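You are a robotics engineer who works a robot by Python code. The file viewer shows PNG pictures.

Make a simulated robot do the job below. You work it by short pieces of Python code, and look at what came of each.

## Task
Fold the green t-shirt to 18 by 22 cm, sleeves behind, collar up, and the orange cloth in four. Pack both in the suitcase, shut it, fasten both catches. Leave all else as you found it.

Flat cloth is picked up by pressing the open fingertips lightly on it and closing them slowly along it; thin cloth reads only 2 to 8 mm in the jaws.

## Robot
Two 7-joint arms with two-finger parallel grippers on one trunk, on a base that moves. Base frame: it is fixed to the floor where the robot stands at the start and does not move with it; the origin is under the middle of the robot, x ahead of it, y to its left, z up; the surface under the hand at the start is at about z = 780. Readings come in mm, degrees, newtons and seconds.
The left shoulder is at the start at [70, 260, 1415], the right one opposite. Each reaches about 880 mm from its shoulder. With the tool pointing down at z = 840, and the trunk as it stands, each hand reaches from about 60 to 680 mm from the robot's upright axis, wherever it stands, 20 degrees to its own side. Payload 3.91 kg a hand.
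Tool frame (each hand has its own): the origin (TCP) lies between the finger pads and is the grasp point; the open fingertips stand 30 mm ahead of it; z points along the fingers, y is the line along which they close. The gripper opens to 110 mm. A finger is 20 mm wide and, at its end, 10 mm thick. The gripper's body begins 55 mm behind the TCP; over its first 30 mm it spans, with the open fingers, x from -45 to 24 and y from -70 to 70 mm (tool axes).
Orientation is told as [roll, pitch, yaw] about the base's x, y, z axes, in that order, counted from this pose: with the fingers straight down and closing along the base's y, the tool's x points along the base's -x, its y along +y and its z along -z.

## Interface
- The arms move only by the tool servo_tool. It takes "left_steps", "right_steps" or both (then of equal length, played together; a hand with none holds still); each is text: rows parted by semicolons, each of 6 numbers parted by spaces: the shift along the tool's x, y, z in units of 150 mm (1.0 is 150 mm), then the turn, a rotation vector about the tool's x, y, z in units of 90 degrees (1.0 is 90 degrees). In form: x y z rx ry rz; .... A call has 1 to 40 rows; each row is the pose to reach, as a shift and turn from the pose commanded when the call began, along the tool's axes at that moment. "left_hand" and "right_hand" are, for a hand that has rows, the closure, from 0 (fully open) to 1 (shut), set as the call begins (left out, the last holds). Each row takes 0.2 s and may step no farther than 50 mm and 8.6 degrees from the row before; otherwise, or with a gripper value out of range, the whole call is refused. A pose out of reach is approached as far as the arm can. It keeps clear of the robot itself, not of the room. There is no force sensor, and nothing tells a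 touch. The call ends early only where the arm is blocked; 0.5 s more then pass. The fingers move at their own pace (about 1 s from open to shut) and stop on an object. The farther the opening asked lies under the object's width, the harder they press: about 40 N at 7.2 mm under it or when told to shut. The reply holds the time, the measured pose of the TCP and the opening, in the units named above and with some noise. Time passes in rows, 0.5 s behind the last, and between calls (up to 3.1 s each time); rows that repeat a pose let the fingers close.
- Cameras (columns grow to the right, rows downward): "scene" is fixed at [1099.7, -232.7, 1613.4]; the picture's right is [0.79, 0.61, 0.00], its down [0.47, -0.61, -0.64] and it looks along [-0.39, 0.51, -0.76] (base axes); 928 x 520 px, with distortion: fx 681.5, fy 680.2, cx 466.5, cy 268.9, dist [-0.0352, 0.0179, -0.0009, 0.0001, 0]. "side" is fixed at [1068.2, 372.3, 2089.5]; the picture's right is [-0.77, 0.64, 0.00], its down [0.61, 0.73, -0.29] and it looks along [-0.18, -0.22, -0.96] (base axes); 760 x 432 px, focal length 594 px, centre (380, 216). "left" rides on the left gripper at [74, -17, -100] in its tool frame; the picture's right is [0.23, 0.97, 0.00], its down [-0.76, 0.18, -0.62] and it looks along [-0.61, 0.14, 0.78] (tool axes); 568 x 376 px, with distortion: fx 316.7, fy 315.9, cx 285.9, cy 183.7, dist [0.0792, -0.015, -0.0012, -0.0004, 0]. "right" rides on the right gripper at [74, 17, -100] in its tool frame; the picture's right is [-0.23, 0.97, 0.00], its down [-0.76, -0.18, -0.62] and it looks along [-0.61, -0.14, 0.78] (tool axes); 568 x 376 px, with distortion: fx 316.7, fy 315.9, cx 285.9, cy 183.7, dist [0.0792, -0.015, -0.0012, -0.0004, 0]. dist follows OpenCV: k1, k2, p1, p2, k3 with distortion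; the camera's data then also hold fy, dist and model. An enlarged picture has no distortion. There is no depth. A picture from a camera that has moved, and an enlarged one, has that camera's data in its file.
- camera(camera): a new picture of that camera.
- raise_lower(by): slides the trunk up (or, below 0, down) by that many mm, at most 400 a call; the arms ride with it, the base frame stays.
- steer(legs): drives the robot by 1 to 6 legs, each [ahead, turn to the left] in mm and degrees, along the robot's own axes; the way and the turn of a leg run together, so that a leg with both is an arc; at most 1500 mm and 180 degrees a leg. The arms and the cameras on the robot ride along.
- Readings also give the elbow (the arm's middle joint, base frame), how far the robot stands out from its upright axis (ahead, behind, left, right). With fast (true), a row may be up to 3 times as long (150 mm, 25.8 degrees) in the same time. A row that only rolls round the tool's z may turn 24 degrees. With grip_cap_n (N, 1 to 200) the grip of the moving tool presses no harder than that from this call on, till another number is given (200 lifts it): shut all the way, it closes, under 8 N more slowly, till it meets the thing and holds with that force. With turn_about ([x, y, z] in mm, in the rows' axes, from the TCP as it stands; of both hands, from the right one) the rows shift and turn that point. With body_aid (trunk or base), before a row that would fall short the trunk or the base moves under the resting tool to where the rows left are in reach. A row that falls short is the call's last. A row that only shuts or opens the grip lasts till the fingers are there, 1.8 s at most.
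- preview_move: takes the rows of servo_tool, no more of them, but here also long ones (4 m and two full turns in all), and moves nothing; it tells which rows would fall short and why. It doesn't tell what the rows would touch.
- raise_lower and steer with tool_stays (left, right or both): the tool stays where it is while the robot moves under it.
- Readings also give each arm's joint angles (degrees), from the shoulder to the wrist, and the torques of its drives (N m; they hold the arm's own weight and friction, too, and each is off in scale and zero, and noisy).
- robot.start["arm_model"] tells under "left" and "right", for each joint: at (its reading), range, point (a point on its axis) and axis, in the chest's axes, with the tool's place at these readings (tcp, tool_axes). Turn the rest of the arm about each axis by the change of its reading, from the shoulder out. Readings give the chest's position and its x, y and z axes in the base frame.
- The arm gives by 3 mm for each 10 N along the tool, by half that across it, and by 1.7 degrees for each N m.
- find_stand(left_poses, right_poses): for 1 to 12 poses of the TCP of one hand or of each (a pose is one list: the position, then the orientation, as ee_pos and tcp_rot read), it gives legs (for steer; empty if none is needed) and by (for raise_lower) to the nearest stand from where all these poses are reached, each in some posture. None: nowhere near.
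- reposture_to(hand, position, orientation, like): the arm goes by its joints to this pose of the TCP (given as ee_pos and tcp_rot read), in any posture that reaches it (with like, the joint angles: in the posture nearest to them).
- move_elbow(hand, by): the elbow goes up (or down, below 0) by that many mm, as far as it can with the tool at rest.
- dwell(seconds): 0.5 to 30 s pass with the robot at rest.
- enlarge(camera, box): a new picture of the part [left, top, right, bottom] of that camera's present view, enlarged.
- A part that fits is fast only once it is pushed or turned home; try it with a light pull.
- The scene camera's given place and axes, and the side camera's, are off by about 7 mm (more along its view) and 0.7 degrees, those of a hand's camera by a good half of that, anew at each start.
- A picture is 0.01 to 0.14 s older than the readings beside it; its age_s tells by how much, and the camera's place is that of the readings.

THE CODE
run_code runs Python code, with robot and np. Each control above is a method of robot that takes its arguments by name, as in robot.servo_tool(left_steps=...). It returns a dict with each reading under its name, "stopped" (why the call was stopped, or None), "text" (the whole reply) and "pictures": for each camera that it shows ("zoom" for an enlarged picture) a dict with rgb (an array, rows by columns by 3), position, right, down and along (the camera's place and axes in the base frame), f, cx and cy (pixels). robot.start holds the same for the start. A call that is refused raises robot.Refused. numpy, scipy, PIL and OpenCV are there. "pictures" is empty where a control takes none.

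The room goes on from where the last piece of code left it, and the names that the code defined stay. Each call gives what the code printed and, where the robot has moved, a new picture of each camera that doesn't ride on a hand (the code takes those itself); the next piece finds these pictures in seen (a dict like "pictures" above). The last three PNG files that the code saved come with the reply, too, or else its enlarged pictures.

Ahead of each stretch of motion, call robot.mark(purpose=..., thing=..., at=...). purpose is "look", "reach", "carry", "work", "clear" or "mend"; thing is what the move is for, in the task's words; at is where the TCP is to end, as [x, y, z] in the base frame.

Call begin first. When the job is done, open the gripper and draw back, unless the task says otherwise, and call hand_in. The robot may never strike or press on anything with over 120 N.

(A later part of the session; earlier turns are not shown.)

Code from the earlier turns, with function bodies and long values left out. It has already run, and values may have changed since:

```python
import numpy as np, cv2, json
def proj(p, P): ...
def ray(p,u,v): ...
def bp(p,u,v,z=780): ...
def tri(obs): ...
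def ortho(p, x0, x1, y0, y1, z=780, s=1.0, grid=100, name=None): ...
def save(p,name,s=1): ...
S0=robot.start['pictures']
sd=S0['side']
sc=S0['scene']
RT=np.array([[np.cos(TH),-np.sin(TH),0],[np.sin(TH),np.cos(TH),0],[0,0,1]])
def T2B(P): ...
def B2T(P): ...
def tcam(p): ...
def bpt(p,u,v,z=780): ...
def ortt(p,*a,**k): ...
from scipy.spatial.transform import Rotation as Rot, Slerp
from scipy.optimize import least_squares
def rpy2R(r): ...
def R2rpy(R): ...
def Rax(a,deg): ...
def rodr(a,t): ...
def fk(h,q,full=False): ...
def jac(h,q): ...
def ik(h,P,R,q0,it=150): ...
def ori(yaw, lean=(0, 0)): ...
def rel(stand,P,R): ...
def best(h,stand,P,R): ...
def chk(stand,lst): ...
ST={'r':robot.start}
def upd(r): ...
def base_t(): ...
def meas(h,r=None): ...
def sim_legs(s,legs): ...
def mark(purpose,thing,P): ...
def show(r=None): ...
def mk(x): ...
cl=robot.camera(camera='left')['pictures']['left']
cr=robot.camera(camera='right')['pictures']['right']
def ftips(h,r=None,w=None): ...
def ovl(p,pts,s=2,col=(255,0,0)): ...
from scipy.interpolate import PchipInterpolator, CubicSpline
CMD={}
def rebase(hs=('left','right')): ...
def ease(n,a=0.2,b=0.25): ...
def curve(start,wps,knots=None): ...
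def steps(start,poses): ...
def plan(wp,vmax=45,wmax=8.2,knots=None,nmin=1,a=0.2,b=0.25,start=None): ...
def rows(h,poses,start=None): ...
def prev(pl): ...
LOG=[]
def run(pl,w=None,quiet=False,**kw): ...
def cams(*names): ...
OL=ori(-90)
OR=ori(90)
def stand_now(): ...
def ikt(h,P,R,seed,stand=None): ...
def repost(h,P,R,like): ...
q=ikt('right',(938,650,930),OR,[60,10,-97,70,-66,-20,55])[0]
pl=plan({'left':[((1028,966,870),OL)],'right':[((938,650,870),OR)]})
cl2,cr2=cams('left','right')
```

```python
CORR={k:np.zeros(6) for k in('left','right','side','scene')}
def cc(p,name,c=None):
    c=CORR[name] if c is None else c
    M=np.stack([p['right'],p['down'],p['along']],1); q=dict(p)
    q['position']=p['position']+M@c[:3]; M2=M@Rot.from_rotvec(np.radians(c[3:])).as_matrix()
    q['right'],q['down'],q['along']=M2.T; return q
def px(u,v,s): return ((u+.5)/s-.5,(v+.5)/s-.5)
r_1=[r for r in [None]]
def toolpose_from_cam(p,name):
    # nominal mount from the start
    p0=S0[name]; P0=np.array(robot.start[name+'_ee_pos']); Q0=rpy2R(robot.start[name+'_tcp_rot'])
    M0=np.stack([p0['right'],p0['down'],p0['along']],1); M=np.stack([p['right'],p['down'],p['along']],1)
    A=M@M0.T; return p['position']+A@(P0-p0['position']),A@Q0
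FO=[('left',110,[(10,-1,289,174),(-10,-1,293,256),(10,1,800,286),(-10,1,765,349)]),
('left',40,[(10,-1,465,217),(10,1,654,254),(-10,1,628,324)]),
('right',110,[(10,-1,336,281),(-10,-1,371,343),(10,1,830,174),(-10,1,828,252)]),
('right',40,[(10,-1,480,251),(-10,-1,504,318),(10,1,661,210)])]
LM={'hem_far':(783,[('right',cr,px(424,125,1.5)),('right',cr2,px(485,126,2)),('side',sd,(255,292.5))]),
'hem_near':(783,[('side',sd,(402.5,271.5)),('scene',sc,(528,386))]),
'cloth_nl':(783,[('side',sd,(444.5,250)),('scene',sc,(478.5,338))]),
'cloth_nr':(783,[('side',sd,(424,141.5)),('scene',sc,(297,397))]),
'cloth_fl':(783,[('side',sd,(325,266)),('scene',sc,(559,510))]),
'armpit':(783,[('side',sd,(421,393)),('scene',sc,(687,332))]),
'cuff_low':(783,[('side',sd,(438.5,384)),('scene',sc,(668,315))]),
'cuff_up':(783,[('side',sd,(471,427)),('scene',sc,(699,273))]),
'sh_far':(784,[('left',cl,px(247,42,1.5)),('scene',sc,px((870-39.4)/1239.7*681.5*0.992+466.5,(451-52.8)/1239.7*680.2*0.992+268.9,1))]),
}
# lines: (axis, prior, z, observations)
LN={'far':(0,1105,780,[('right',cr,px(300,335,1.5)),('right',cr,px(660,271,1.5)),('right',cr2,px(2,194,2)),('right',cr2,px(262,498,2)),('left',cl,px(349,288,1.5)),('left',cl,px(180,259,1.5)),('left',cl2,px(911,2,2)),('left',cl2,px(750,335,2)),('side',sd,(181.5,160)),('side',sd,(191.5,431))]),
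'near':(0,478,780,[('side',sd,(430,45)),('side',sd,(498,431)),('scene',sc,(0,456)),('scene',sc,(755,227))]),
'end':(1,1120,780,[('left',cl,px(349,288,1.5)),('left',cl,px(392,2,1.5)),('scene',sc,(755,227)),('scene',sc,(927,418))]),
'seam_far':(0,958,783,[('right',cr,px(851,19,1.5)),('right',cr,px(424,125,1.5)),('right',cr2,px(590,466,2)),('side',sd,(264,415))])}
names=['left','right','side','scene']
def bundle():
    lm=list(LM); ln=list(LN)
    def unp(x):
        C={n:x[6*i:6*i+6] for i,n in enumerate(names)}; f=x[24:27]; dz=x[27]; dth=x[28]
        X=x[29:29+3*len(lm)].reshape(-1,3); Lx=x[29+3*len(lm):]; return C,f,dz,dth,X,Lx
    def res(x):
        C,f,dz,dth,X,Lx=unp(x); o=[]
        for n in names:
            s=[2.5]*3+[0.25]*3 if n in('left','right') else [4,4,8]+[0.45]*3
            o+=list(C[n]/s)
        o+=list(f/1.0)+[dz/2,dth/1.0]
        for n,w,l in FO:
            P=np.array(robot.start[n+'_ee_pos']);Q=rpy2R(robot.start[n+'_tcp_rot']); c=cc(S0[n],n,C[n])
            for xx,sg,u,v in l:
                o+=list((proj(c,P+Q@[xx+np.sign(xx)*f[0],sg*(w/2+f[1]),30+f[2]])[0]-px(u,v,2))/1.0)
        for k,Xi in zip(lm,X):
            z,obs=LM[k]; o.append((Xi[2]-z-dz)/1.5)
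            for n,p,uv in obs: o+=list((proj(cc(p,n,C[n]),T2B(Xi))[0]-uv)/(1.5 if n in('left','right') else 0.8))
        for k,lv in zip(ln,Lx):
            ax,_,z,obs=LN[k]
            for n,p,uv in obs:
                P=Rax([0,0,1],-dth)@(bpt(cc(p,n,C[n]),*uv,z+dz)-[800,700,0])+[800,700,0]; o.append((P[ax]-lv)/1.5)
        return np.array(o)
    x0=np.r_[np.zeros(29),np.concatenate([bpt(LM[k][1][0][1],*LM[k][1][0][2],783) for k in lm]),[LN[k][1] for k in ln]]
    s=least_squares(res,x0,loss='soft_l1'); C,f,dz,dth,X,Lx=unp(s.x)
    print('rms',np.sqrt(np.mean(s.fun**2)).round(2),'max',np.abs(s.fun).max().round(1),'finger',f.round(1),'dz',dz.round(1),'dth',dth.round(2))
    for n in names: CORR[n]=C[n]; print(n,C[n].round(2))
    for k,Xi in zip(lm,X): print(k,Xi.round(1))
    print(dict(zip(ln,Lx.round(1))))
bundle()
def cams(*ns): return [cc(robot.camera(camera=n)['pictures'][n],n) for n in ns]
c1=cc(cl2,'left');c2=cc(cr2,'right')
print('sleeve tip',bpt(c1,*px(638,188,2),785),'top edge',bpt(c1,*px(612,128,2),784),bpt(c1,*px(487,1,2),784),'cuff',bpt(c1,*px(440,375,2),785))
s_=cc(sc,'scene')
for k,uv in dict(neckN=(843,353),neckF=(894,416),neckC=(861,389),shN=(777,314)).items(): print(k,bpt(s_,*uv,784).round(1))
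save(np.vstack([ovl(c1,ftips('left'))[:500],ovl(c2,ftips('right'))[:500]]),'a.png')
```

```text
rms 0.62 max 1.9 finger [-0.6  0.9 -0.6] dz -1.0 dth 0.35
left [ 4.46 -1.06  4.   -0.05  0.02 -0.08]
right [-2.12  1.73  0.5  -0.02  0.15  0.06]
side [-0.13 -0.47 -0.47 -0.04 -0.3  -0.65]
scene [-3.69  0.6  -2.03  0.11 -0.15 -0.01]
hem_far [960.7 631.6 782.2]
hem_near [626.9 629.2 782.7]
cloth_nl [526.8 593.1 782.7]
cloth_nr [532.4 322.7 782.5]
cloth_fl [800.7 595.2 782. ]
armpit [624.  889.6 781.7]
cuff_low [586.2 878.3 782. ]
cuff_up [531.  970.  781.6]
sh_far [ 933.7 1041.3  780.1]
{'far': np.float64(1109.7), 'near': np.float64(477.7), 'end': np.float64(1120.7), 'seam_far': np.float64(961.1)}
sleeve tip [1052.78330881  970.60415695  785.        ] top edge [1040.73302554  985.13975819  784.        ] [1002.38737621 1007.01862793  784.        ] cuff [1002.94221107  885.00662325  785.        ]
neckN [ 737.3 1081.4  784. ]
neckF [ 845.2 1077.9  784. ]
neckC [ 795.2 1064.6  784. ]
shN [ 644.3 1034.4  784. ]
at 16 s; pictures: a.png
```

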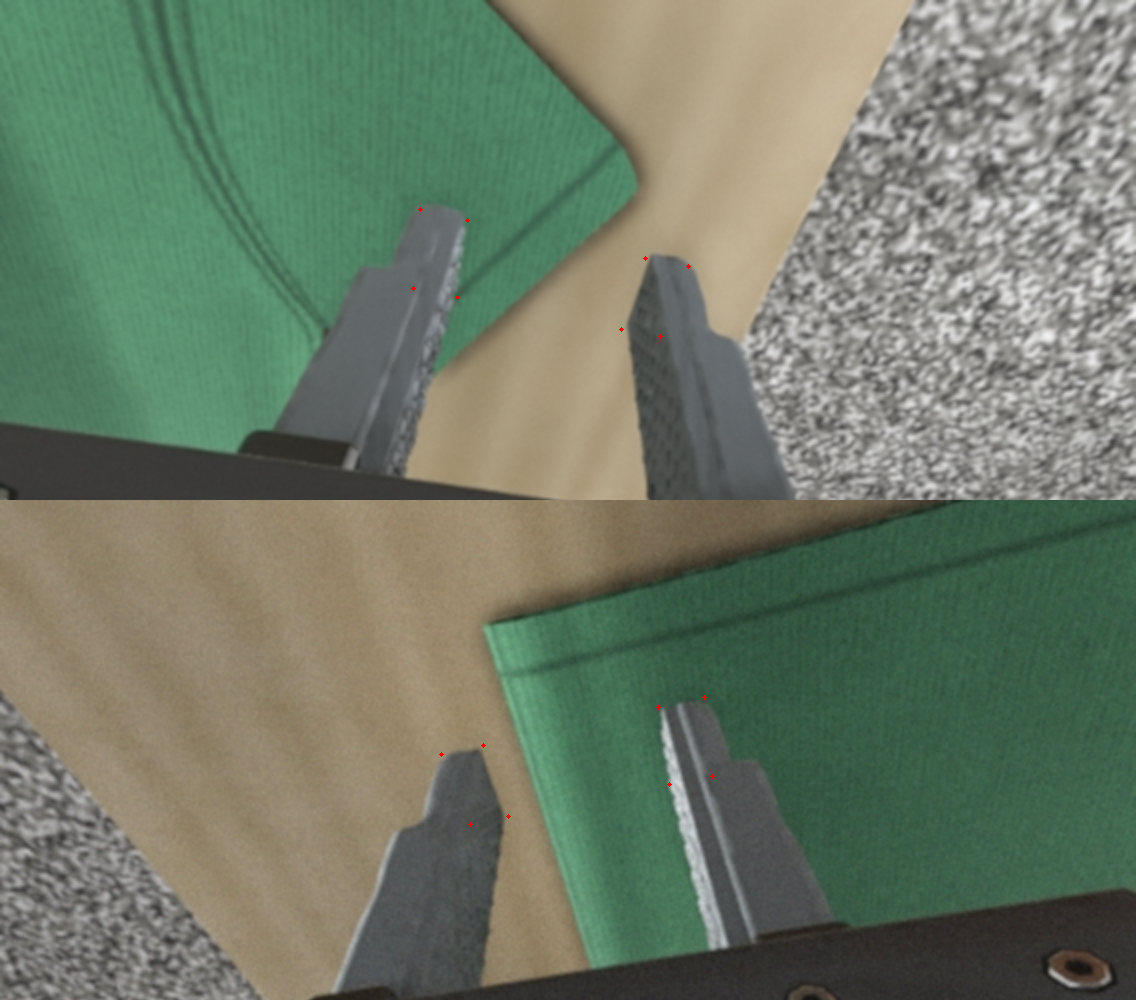

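```python
def wrench(h,r,r0):
    q=r[h+'_joint angles']; J=jac(h,q)[2].copy(); J[:3]/=1000
    return J
mark('reach','green t-shirt',(1026,969,810))
pl=plan({'left':[((1026,969,830),OL),((1026,969,810),OL)],'right':[((936,648,830),OR),((936,648,810),OR)]},vmax=20,a=0,b=0.5)
r=run(pl)
def hv(s=2,name='a.png',h=260):
    a,b=cams('left','right'); save(np.vstack([a['rgb'][:h],b['rgb'][:h]]),name,s); return a,b
a,b=hv()
```

```text
t 17.4 stopped None base [418.5 757.    0.2] chest z 1369.9
  left [1026.3  969.   812.2] rpy [  0.    0.2 -89.8] w 39.9 q [66, 3, -119, 26, -54, 14, 34] elb [ 827. 1007. 1202.]
  right [935.5 647.9 812.3] rpy [ 0.1  0.  90. ] w 39.9 q [64, 7, -107, 59, -60, -12, 53] elb [ 824.  481. 1197.]
   err left [ 0.3 -0.   2.2] tq [19.74, 1.41, 1.6, -1.25, 0.25, -0.07, -0.24]
   err right [-0.5 -0.1  2.3] tq [18.32, -2.28, 4.28, 1.79, -0.01, 0.2, -0.08]
at 17 s; pictures: scene, side, a.png
```

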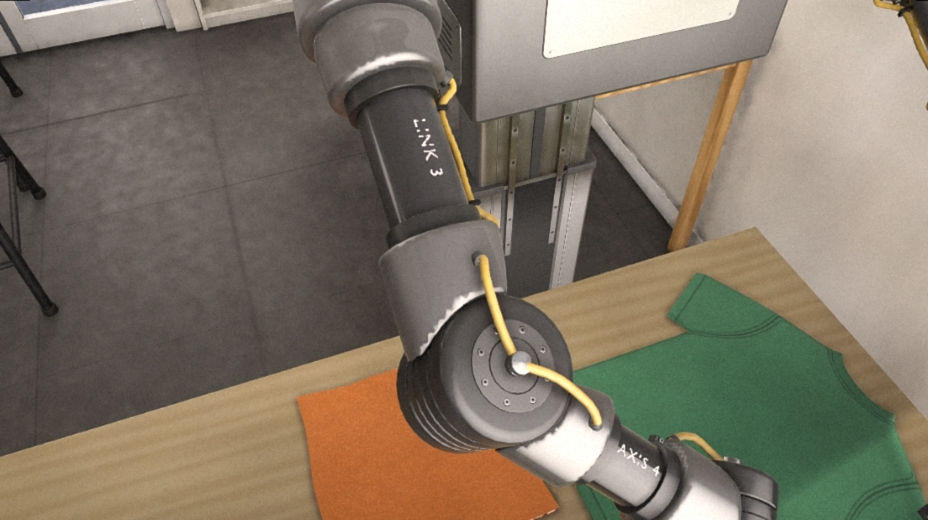

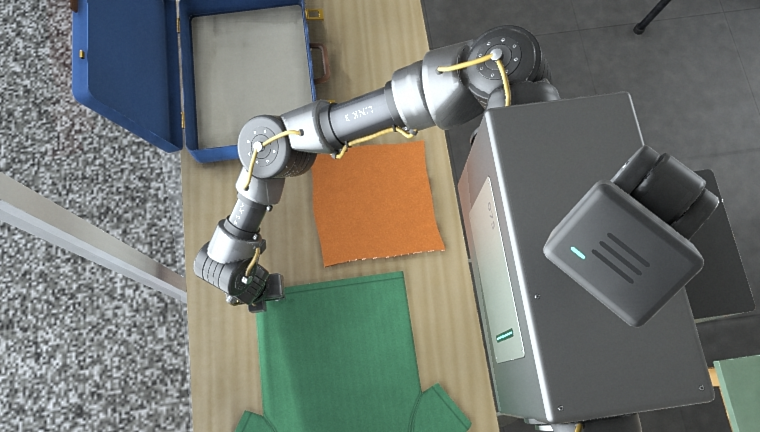

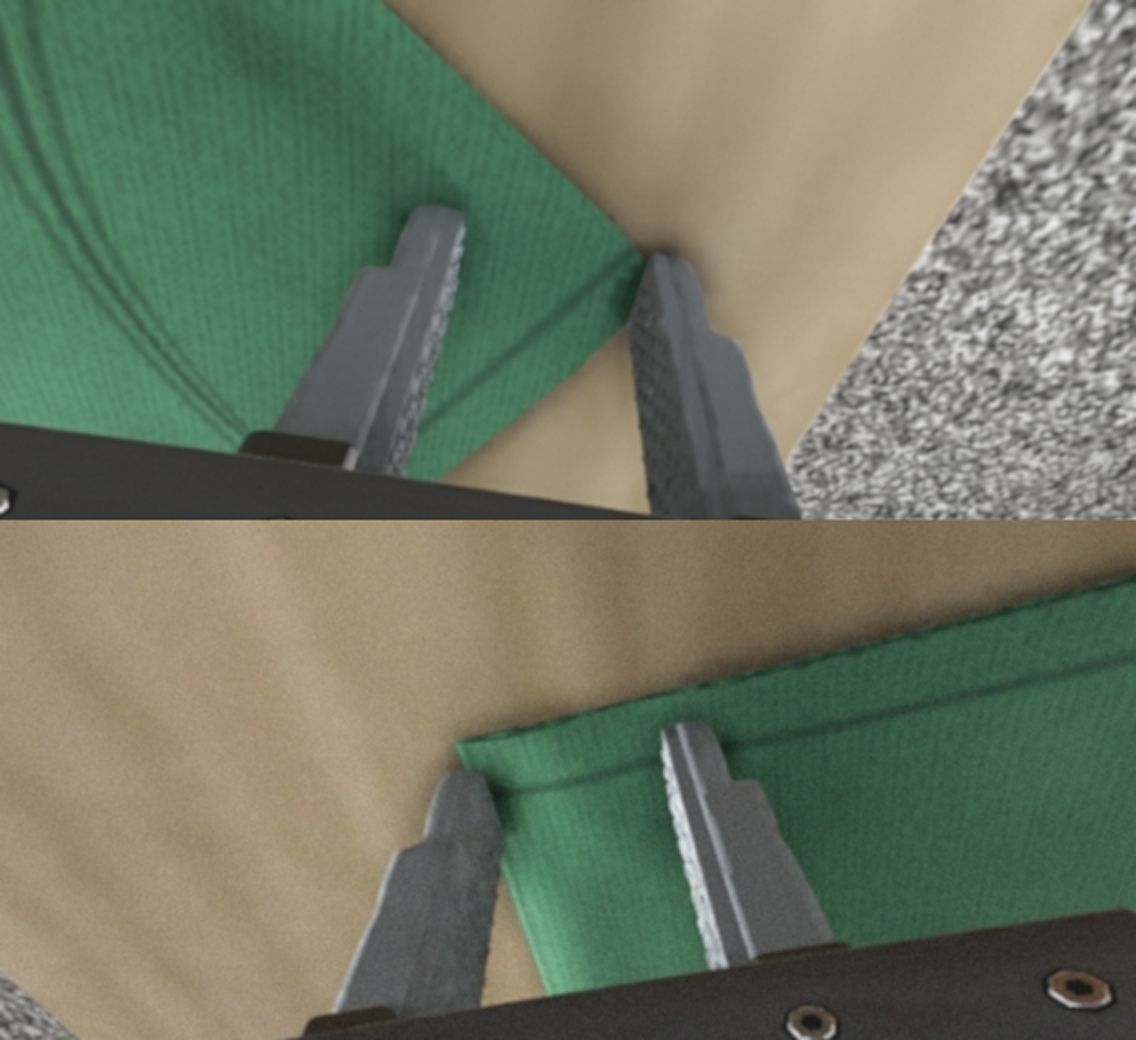

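```python
def lin(h,P,R=None,n=4,hold=0):
    P0,Q0=CMD[h]; R=Q0 if R is None else R; g=Slerp([0,1],Rot.from_matrix([Q0,R]))
    o=[(P0+(np.array(P,float)-P0)*t,g(t).as_matrix()) for t in np.arange(1,n+1)/n]; return o+[o[-1]]*hold
mark('work','green t-shirt',(1010,969,811))
r=run({'left':lin('left',(1010,969,810.8),n=3,hold=1),'right':lin('right',(920,648,810.8),n=3,hold=1)},w=0,grip_cap_n=5)
a,b=hv()
```

```text
t 19.5 stopped None base [418.5 757.    0.2] chest z 1369.6
  left [1010.5  968.8  812.3] rpy [  0.1  -0.1 -90.1] w 13.7 q [67, 8, -114, 39, -55, 5, 37] elb [ 829. 1044. 1209.]
  right [919.3 648.9 812.3] rpy [ 0.5  0.  89.9] w 20.8 q [64, 8, -106, 64, -61, -14, 56] elb [ 823.  472. 1195.]
   err left [ 0.5 -0.2  1.5] tq [19.48, 3.35, 2.66, -0.45, -0.1, -0.23, -0.19]
   err right [-0.7  0.9  1.5] tq [19.45, -1.24, 4.37, 0.83, 0.18, -0.15, -0.08]
at 20 s; pictures: scene, side, a.png
```

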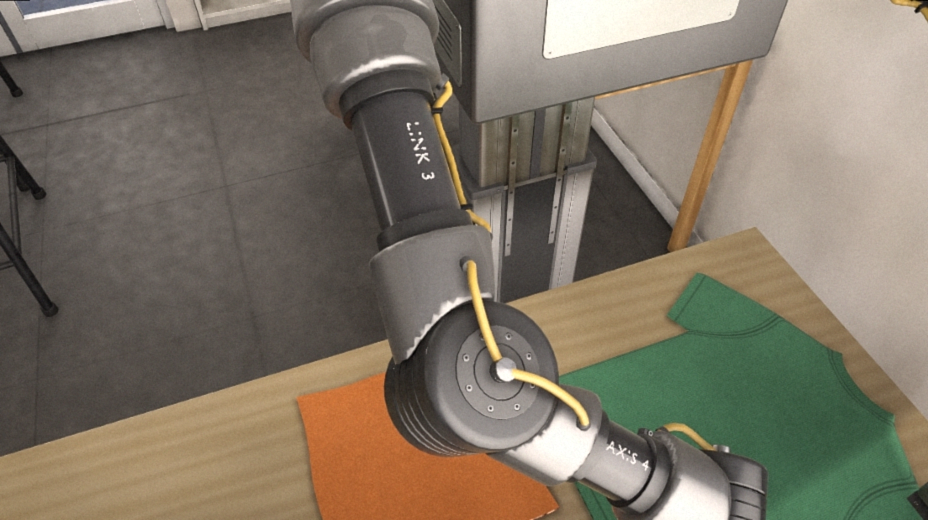

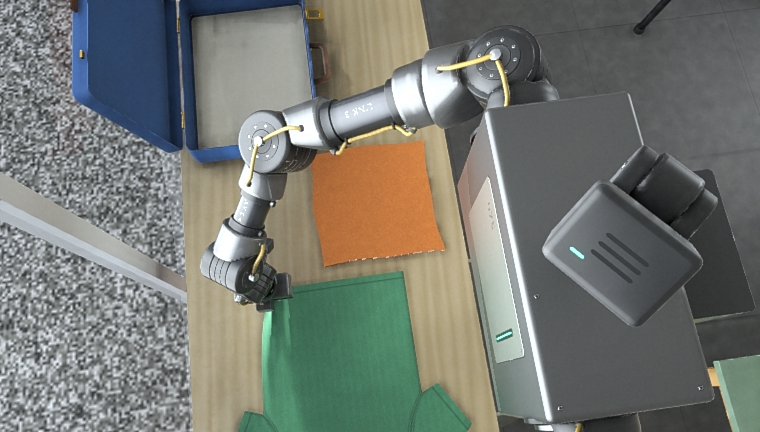

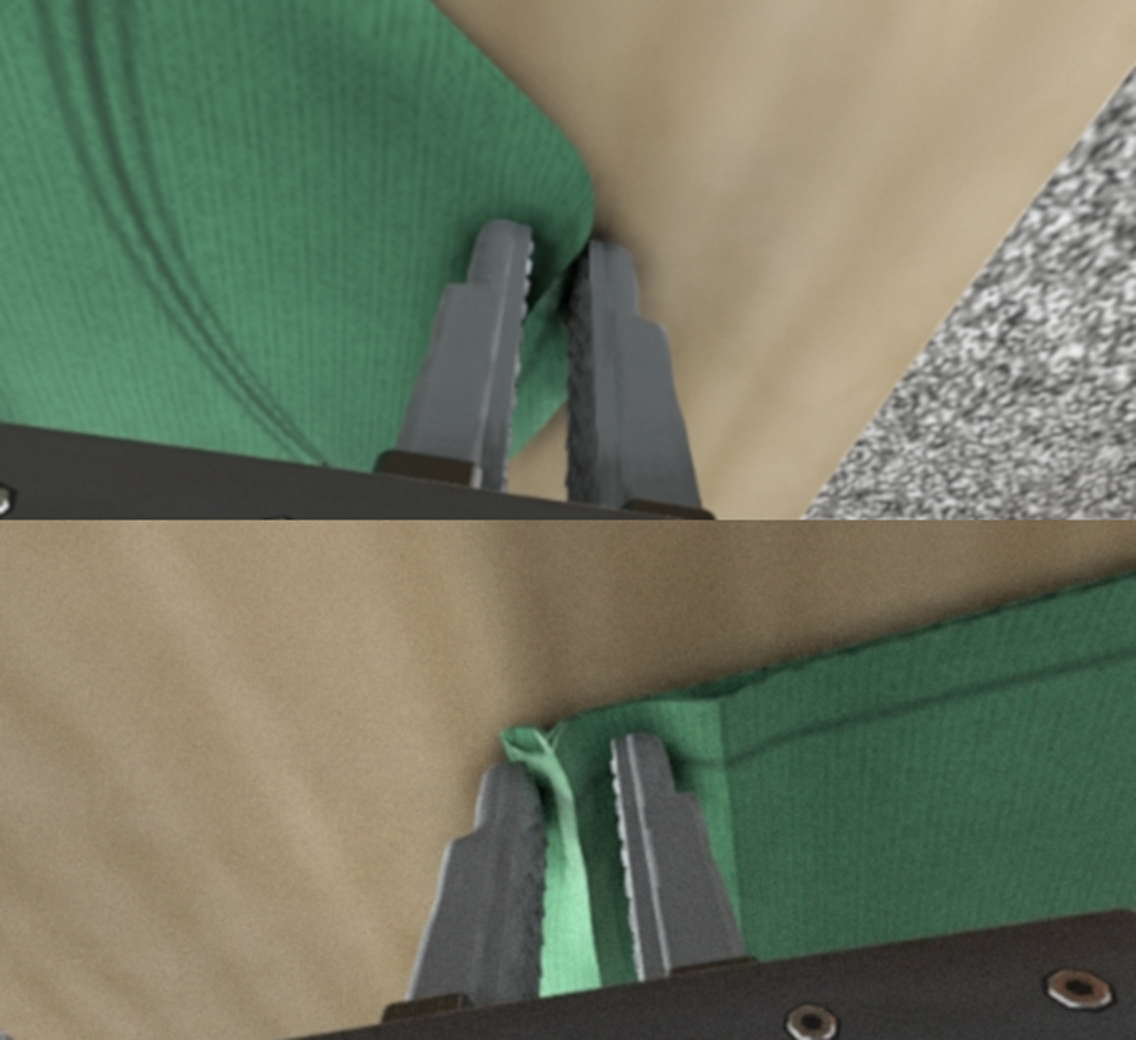

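```python
r=run({'left':lin('left',(1010,969,811),n=1,hold=1),'right':lin('right',(920,648,811),n=1,hold=1)},w=0,grip_cap_n=20)
a,b=hv()
```

```text
t 20.9 stopped None base [418.5 757.    0.2] chest z 1369.6
  left [1010.7  968.6  812.3] rpy [ -0.2  -0.1 -90.2] w 4.0 q [67, 8, -115, 38, -55, 6, 37] elb [ 830. 1041. 1209.]
  right [919.7 648.5 812.4] rpy [ 0.3 -0.1 90. ] w 4.2 q [64, 8, -106, 64, -61, -14, 56] elb [ 823.  470. 1195.]
   err left [ 0.7 -0.4  1.3] tq [19.55, 2.02, 2.81, -0.56, 0.33, -0.19, -0.04]
   err right [-0.3  0.5  1.4] tq [19.54, -0.51, 4.33, 1.66, -0.07, -0.05, -0.09]
at 21 s; pictures: scene, side, a.png
```

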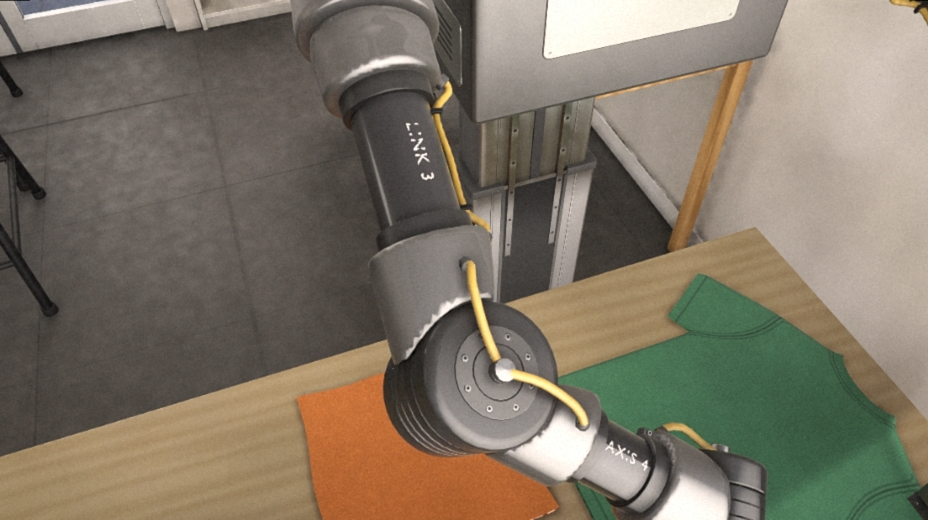

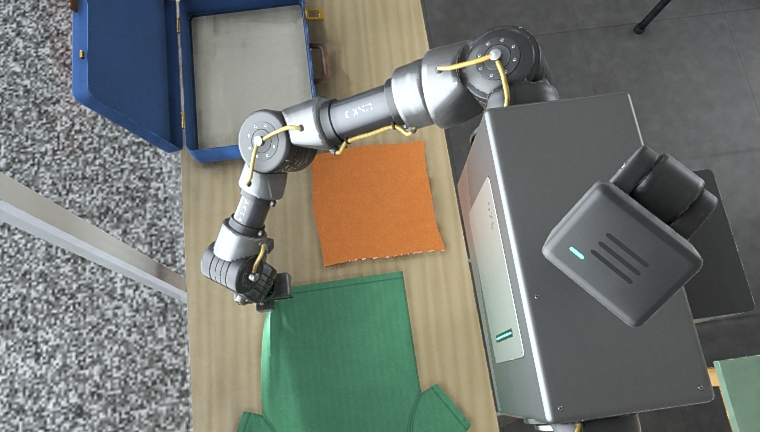

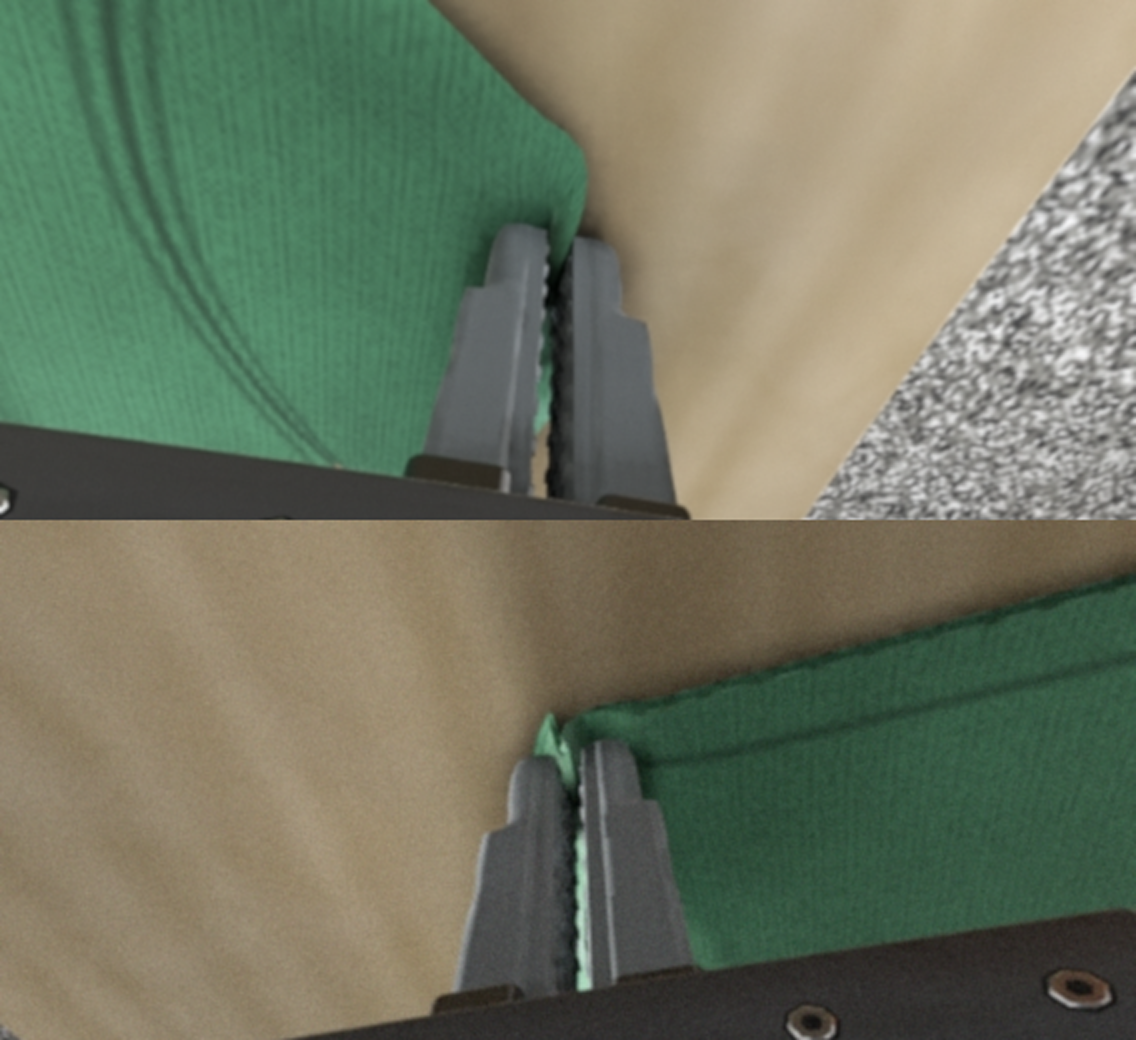

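```python
def tip2tcp(T,R): return (np.array(T,float)-30*R[:,2],R)
def tipof(pose): return pose[0]+30*pose[1][:,2]
def arc(h,T1,R1,H,n,s0=0,s1=1,a=0.15,b=0.2,T0=None,Rs=None):
    T0=tipof(CMD[h]) if T0 is None else np.array(T0,float); Rs=CMD[h][1] if Rs is None else Rs
    g=Slerp([0,1],Rot.from_matrix([Rs,R1])); T1=np.array(T1,float); o=[]
    for s in s0+(s1-s0)*ease(n,a,b):
        th=np.pi*s; f=0.6*(1-np.cos(th))/2+0.4*s
        T=T0+(T1-T0)*f+np.array([0,0,H*np.sin(th)])
        o.append(tip2tcp(T,g(min(s,1)).as_matrix()))
    return o
pl={'left':arc('left',(764,969,797),ori(-90,(-45,0)),95,16),'right':arc('right',(856,648,797),ori(90,(-45,0)),24,16)}
print([steps(CMD[h],pl[h]) for h in pl])
pr=prev(pl)
if 'short' not in pr['text']:
    mark('work','green t-shirt',pl['left'][-1][0])
    r=run(pl); a,b=hv()
```

```text
[(np.float64(26.077448655704927), np.float64(3.2420749279539)), (np.float64(8.11511659452872), np.float64(3.2420749279539))]
16 rows: every row is in reach
t 24.6 stopped None base [418.5 757.    0.2] chest z 1370.0
  left [742.8 969.2 817.8] rpy [ 45.   -0.2 -90.1] w 3.9 q [58, 12, -148, 111, -49, -94, 104] elb [ 789. 1081. 1151.]
  right [834.4 648.7 818.2] rpy [-44.8  -0.2  90. ] w 4.0 q [61, 8, -134, 99, -34, -80, 77] elb [ 806.  462. 1166.]
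   err left [-0.   0.2 -0.4] tq [12.2, 2.19, 1.22, 4.63, -0.12, -0.71, -0.08]
   err right [-0.4  0.7 -0. ] tq [15.41, -0.75, 4.88, 3.86, 0.09, -0.68, -0.16]
at 25 s; pictures: scene, side, a.png
```

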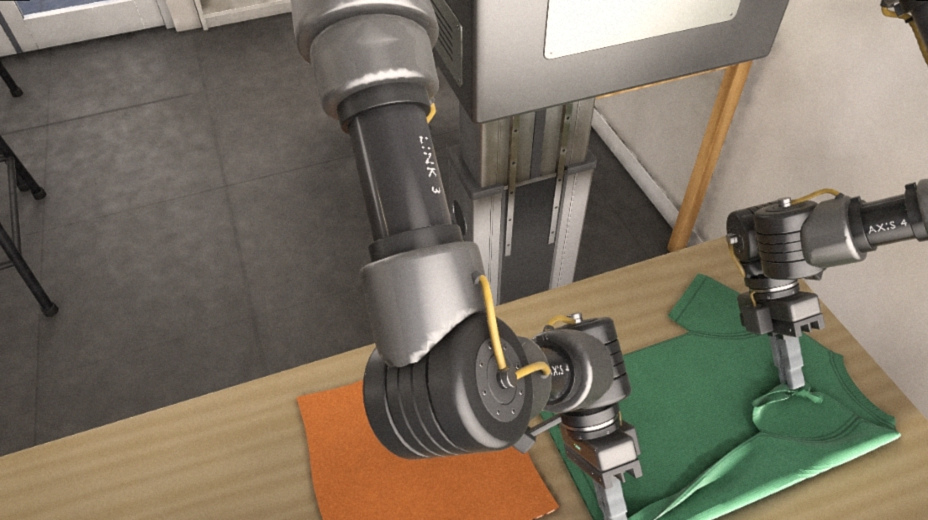

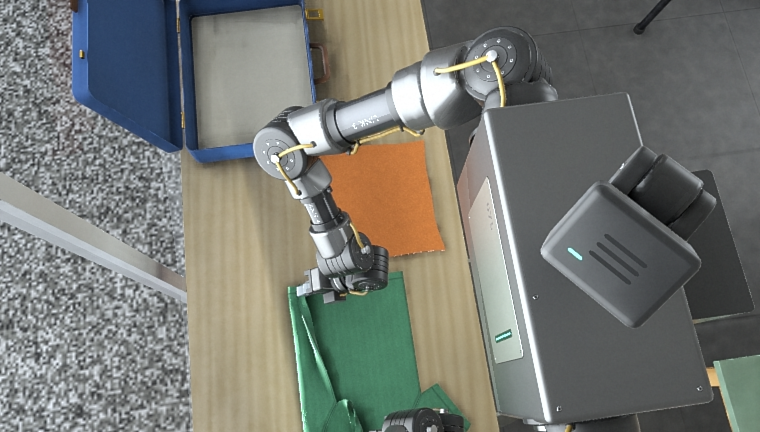

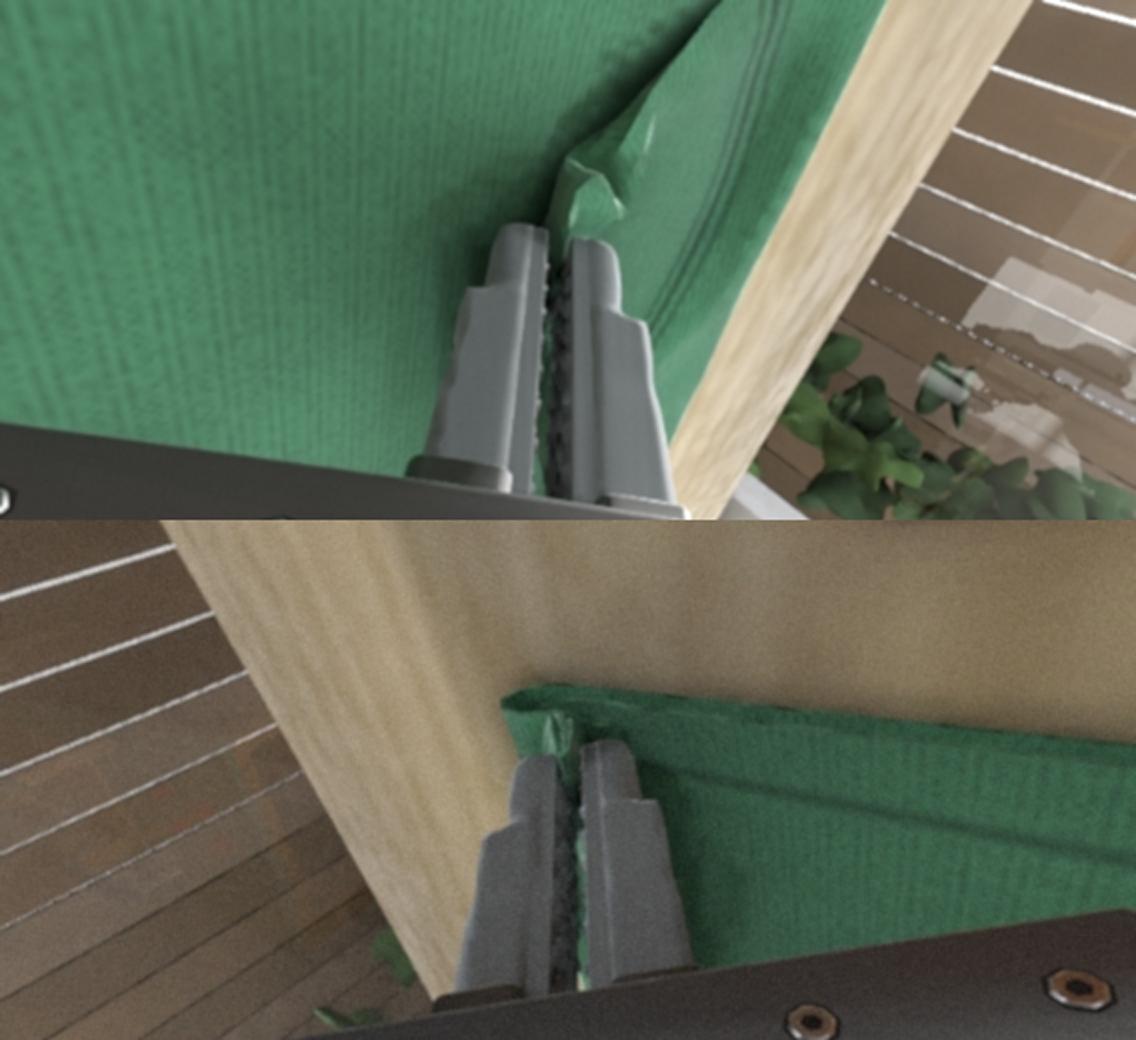

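```python
def zoomt(name,u0,u1,v0,v1,z=785):
    p=cc(S0[name],name); uv=proj(p,T2B([[u,v,z] for u in(u0,u1) for v in(v0,v1)])); H,W=S0[name]['rgb'].shape[:2]
    lo=np.maximum(uv.min(0),0); hi=np.minimum(uv.max(0),[W,H])
    return cc(robot.enlarge(camera=name,box=[int(lo[0]),int(lo[1]),int(hi[0]),int(hi[1])])['pictures']['zoom'],name)
def top2(u0,u1,v0,v1,z=785,s=2,name='b.png',grid=50):
    A=zoomt('side',u0,u1,v0,v1,z);B=zoomt('scene',u0,u1,v0,v1,z)
    save(np.vstack([ortt(A,u0,u1,v0,v1,z=z,s=s,grid=grid),ortt(B,u0,u1,v0,v1,z=z,s=s,grid=grid)]),name); return A,B
A,B=top2(600,950,600,1120)
save(B,'a.png',1.3)
```

```text
at 25 s; pictures: b.png, a.png
```

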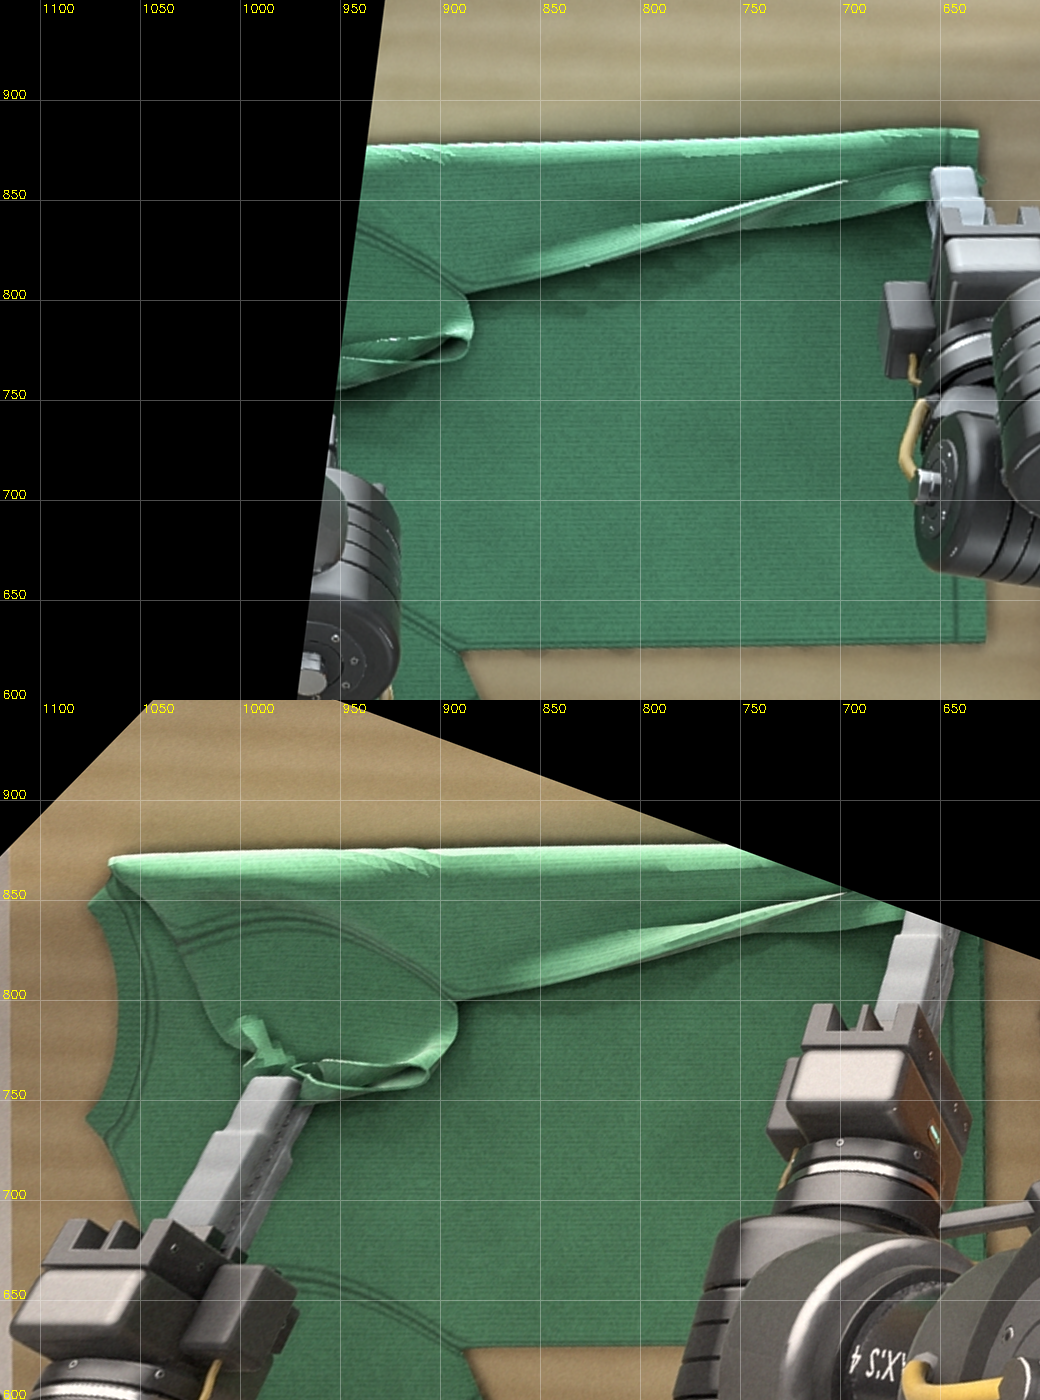

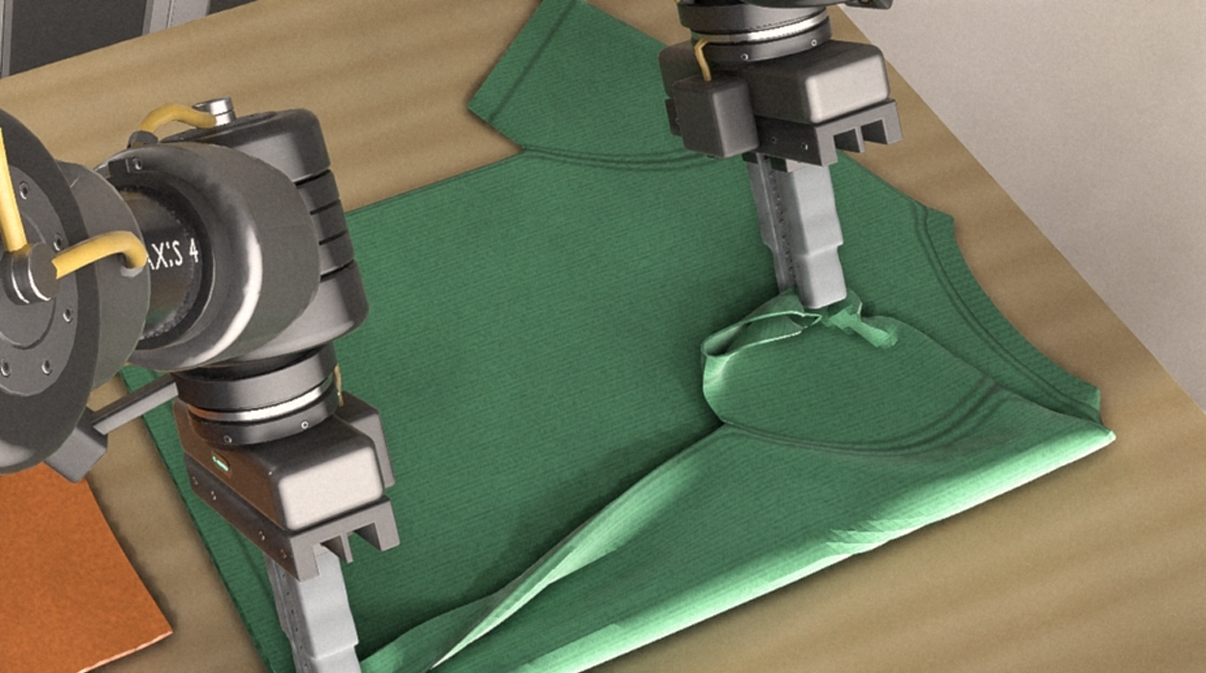

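```python
mark('clear','green t-shirt',(690,969,850))
pl={}
for h in('left','right'):
    P,R=CMD[h]; T=tipof(CMD[h])
    pl[h]=[tip2tcp(T+d,R) for d in np.array([[0,0,2],[-5,0,4],[-15,0,7],[-30,0,13],[-45,0,23],[-55,0,33]])]
r=run(pl,w=20); a,b=hv()
A,B=top2(600,950,600,1120)
```

```text
t 26.9 stopped None base [418.5 757.    0.2] chest z 1369.9
  left [688.7 969.1 850.6] rpy [ 44.9  -0.1 -90.2] w 19.9 q [46, 26, -128, 120, -59, -108, 93] elb [ 724. 1157. 1110.]
  right [780.4 647.9 851.4] rpy [-44.7  -0.2  90. ] w 20.1 q [52, 16, -120, 110, -39, -94, 68] elb [ 768.  415. 1127.]
   err left [ 0.9  0.1 -0.6] tq [9.23, 4.0, 1.41, 5.56, 0.02, -0.84, -0.25]
   err right [ 0.7 -0.1  0.2] tq [13.9, -1.09, 4.42, 6.09, 0.33, -0.73, -0.02]
at 27 s; pictures: scene, side, a.png, b.png
```

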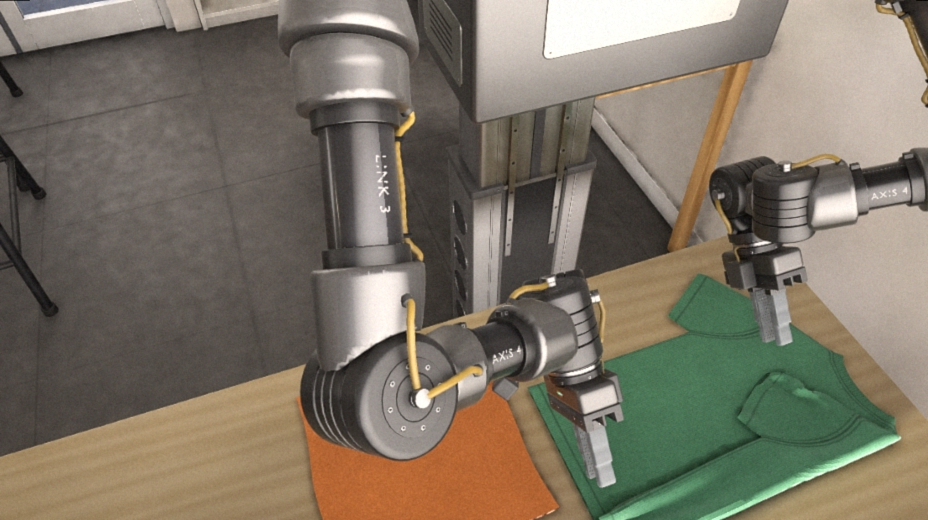

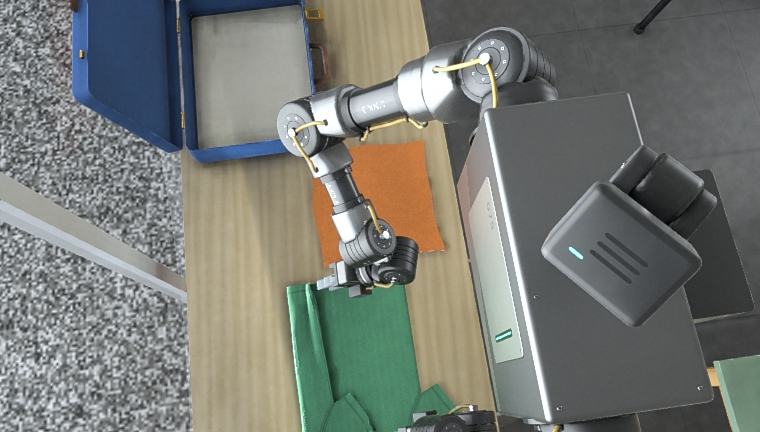

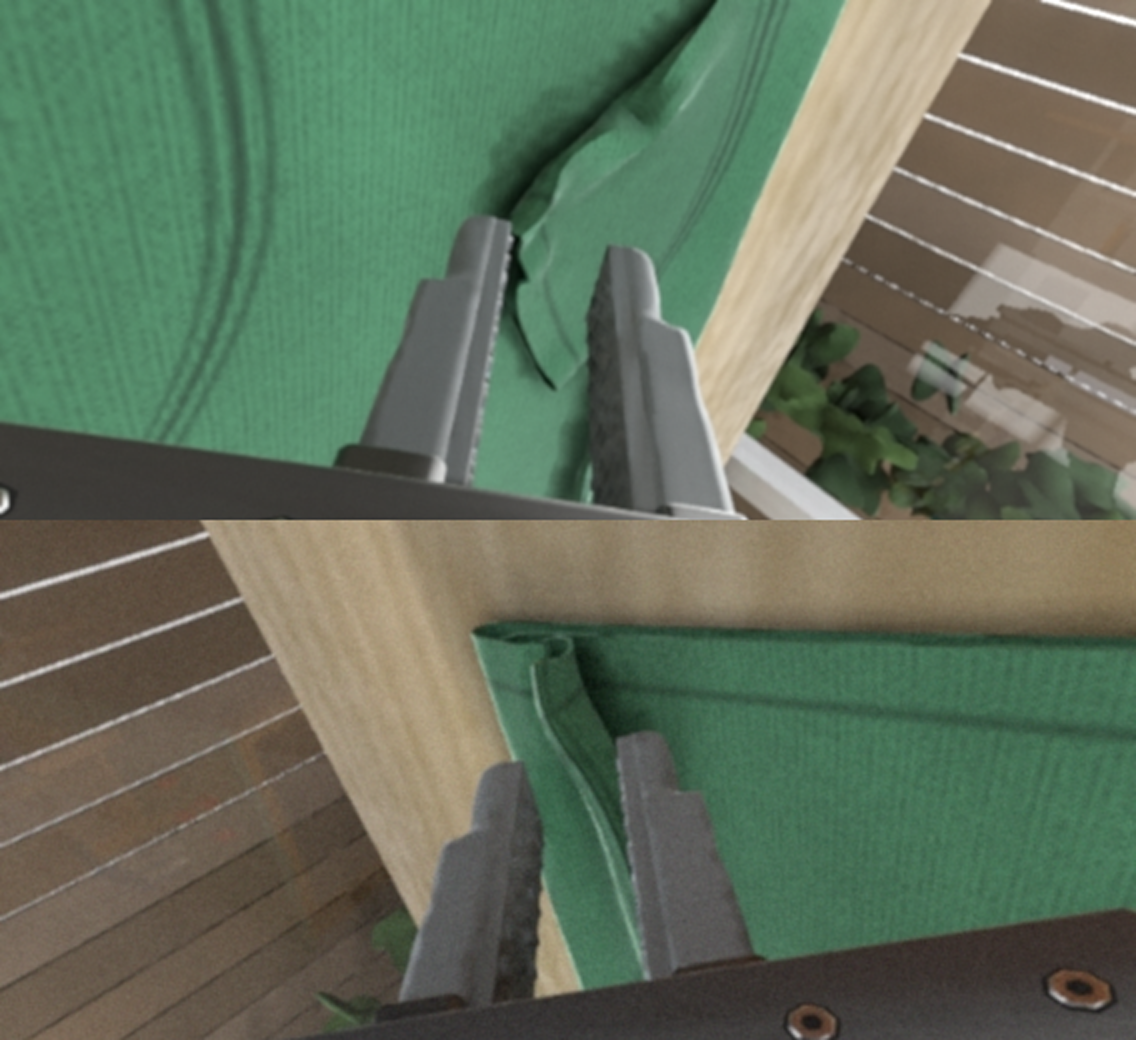

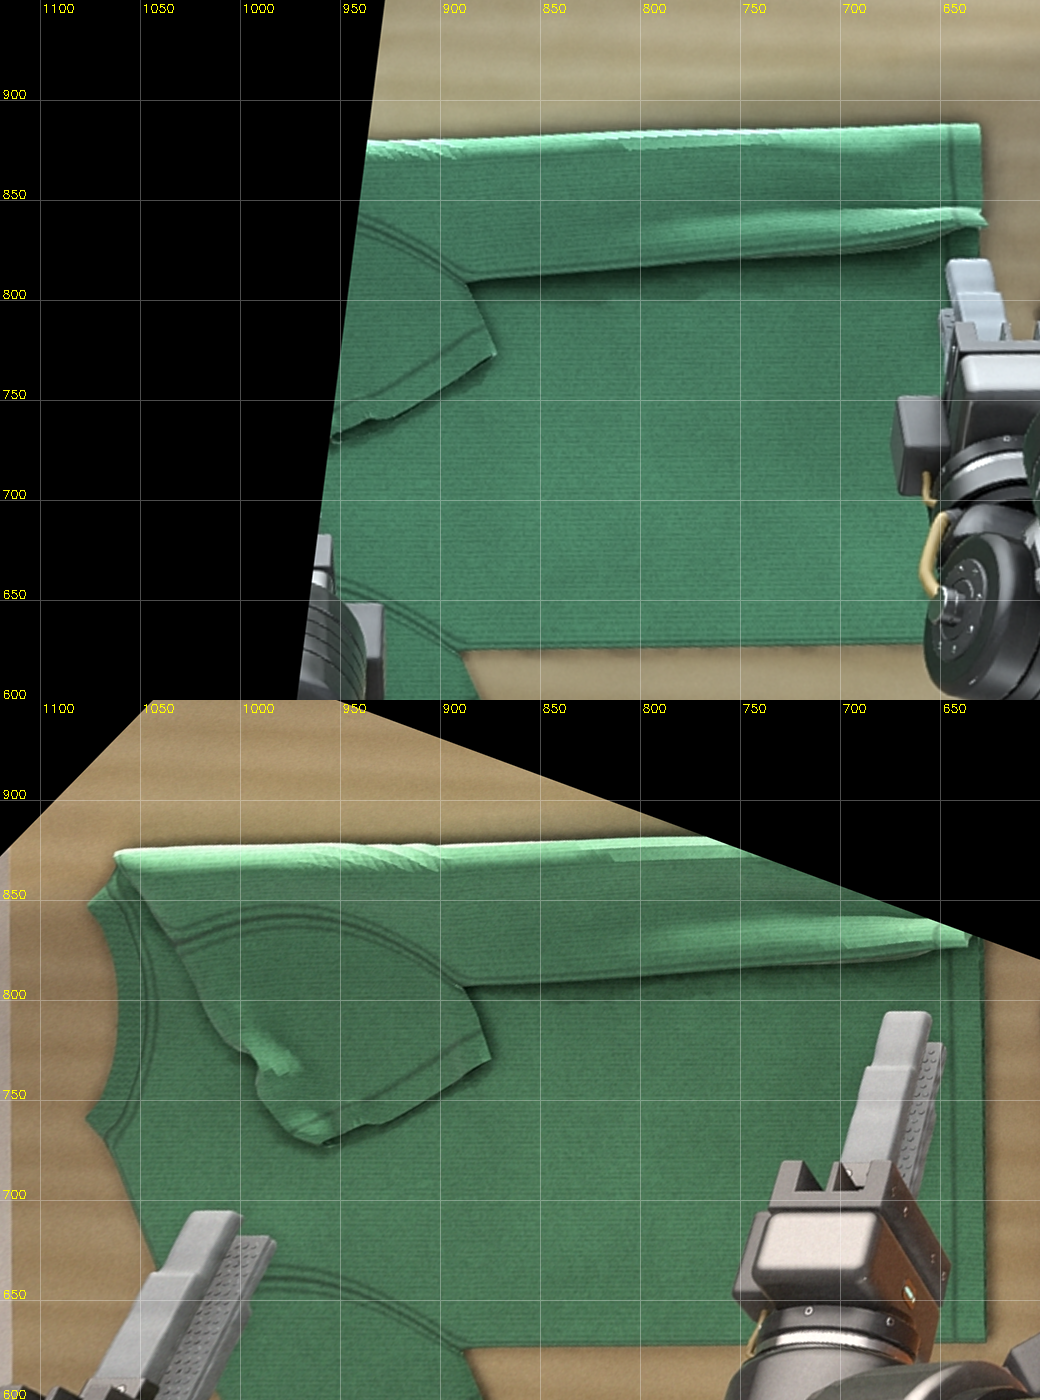

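```python
mark('reach','green t-shirt',(557,968,811))
pl=plan({'left':[((590,968,856),ori(-90,(-10,0))),((557,968,835),OL)],'right':[((680,647,856),ori(90,(-10,0))),((651,647,835),OR)]},a=0.1)
pr=prev(pl)
if 'short' not in pr['text']:
    r=run(pl,w=40); a,b=hv()
    save(np.hstack([ortt(a,480,660,880,1060,z=784,s=3,grid=20),ortt(b,580,760,580,760,z=784,s=3,grid=20)]),'b.png')
```

```text
7 rows: every row is in reach
t 29.0 stopped None base [418.5 757.    0.2] chest z 1369.6
  left [557.4 968.  834.6] rpy [  0.1  -0.1 -90. ] w 39.9 q [-11, 38, -73, 129, 52, -89, -66] elb [ 433. 1226. 1058.]
  right [650.6 647.7 835.5] rpy [ 0.3 -0.1 90. ] w 40.0 q [-17, 8, -33, 118, -14, -101, -43] elb [ 404.  463. 1001.]
   err left [ 0.4 -0.  -0.4] tq [-1.99, 7.12, -0.03, 6.8, 0.01, -0.08, 0.02]
   err right [-0.4  0.7  0.5] tq [0.84, -1.4, -1.51, 7.86, -0.15, -0.04, -0.01]
at 29 s; pictures: scene, side, a.png, b.png
```

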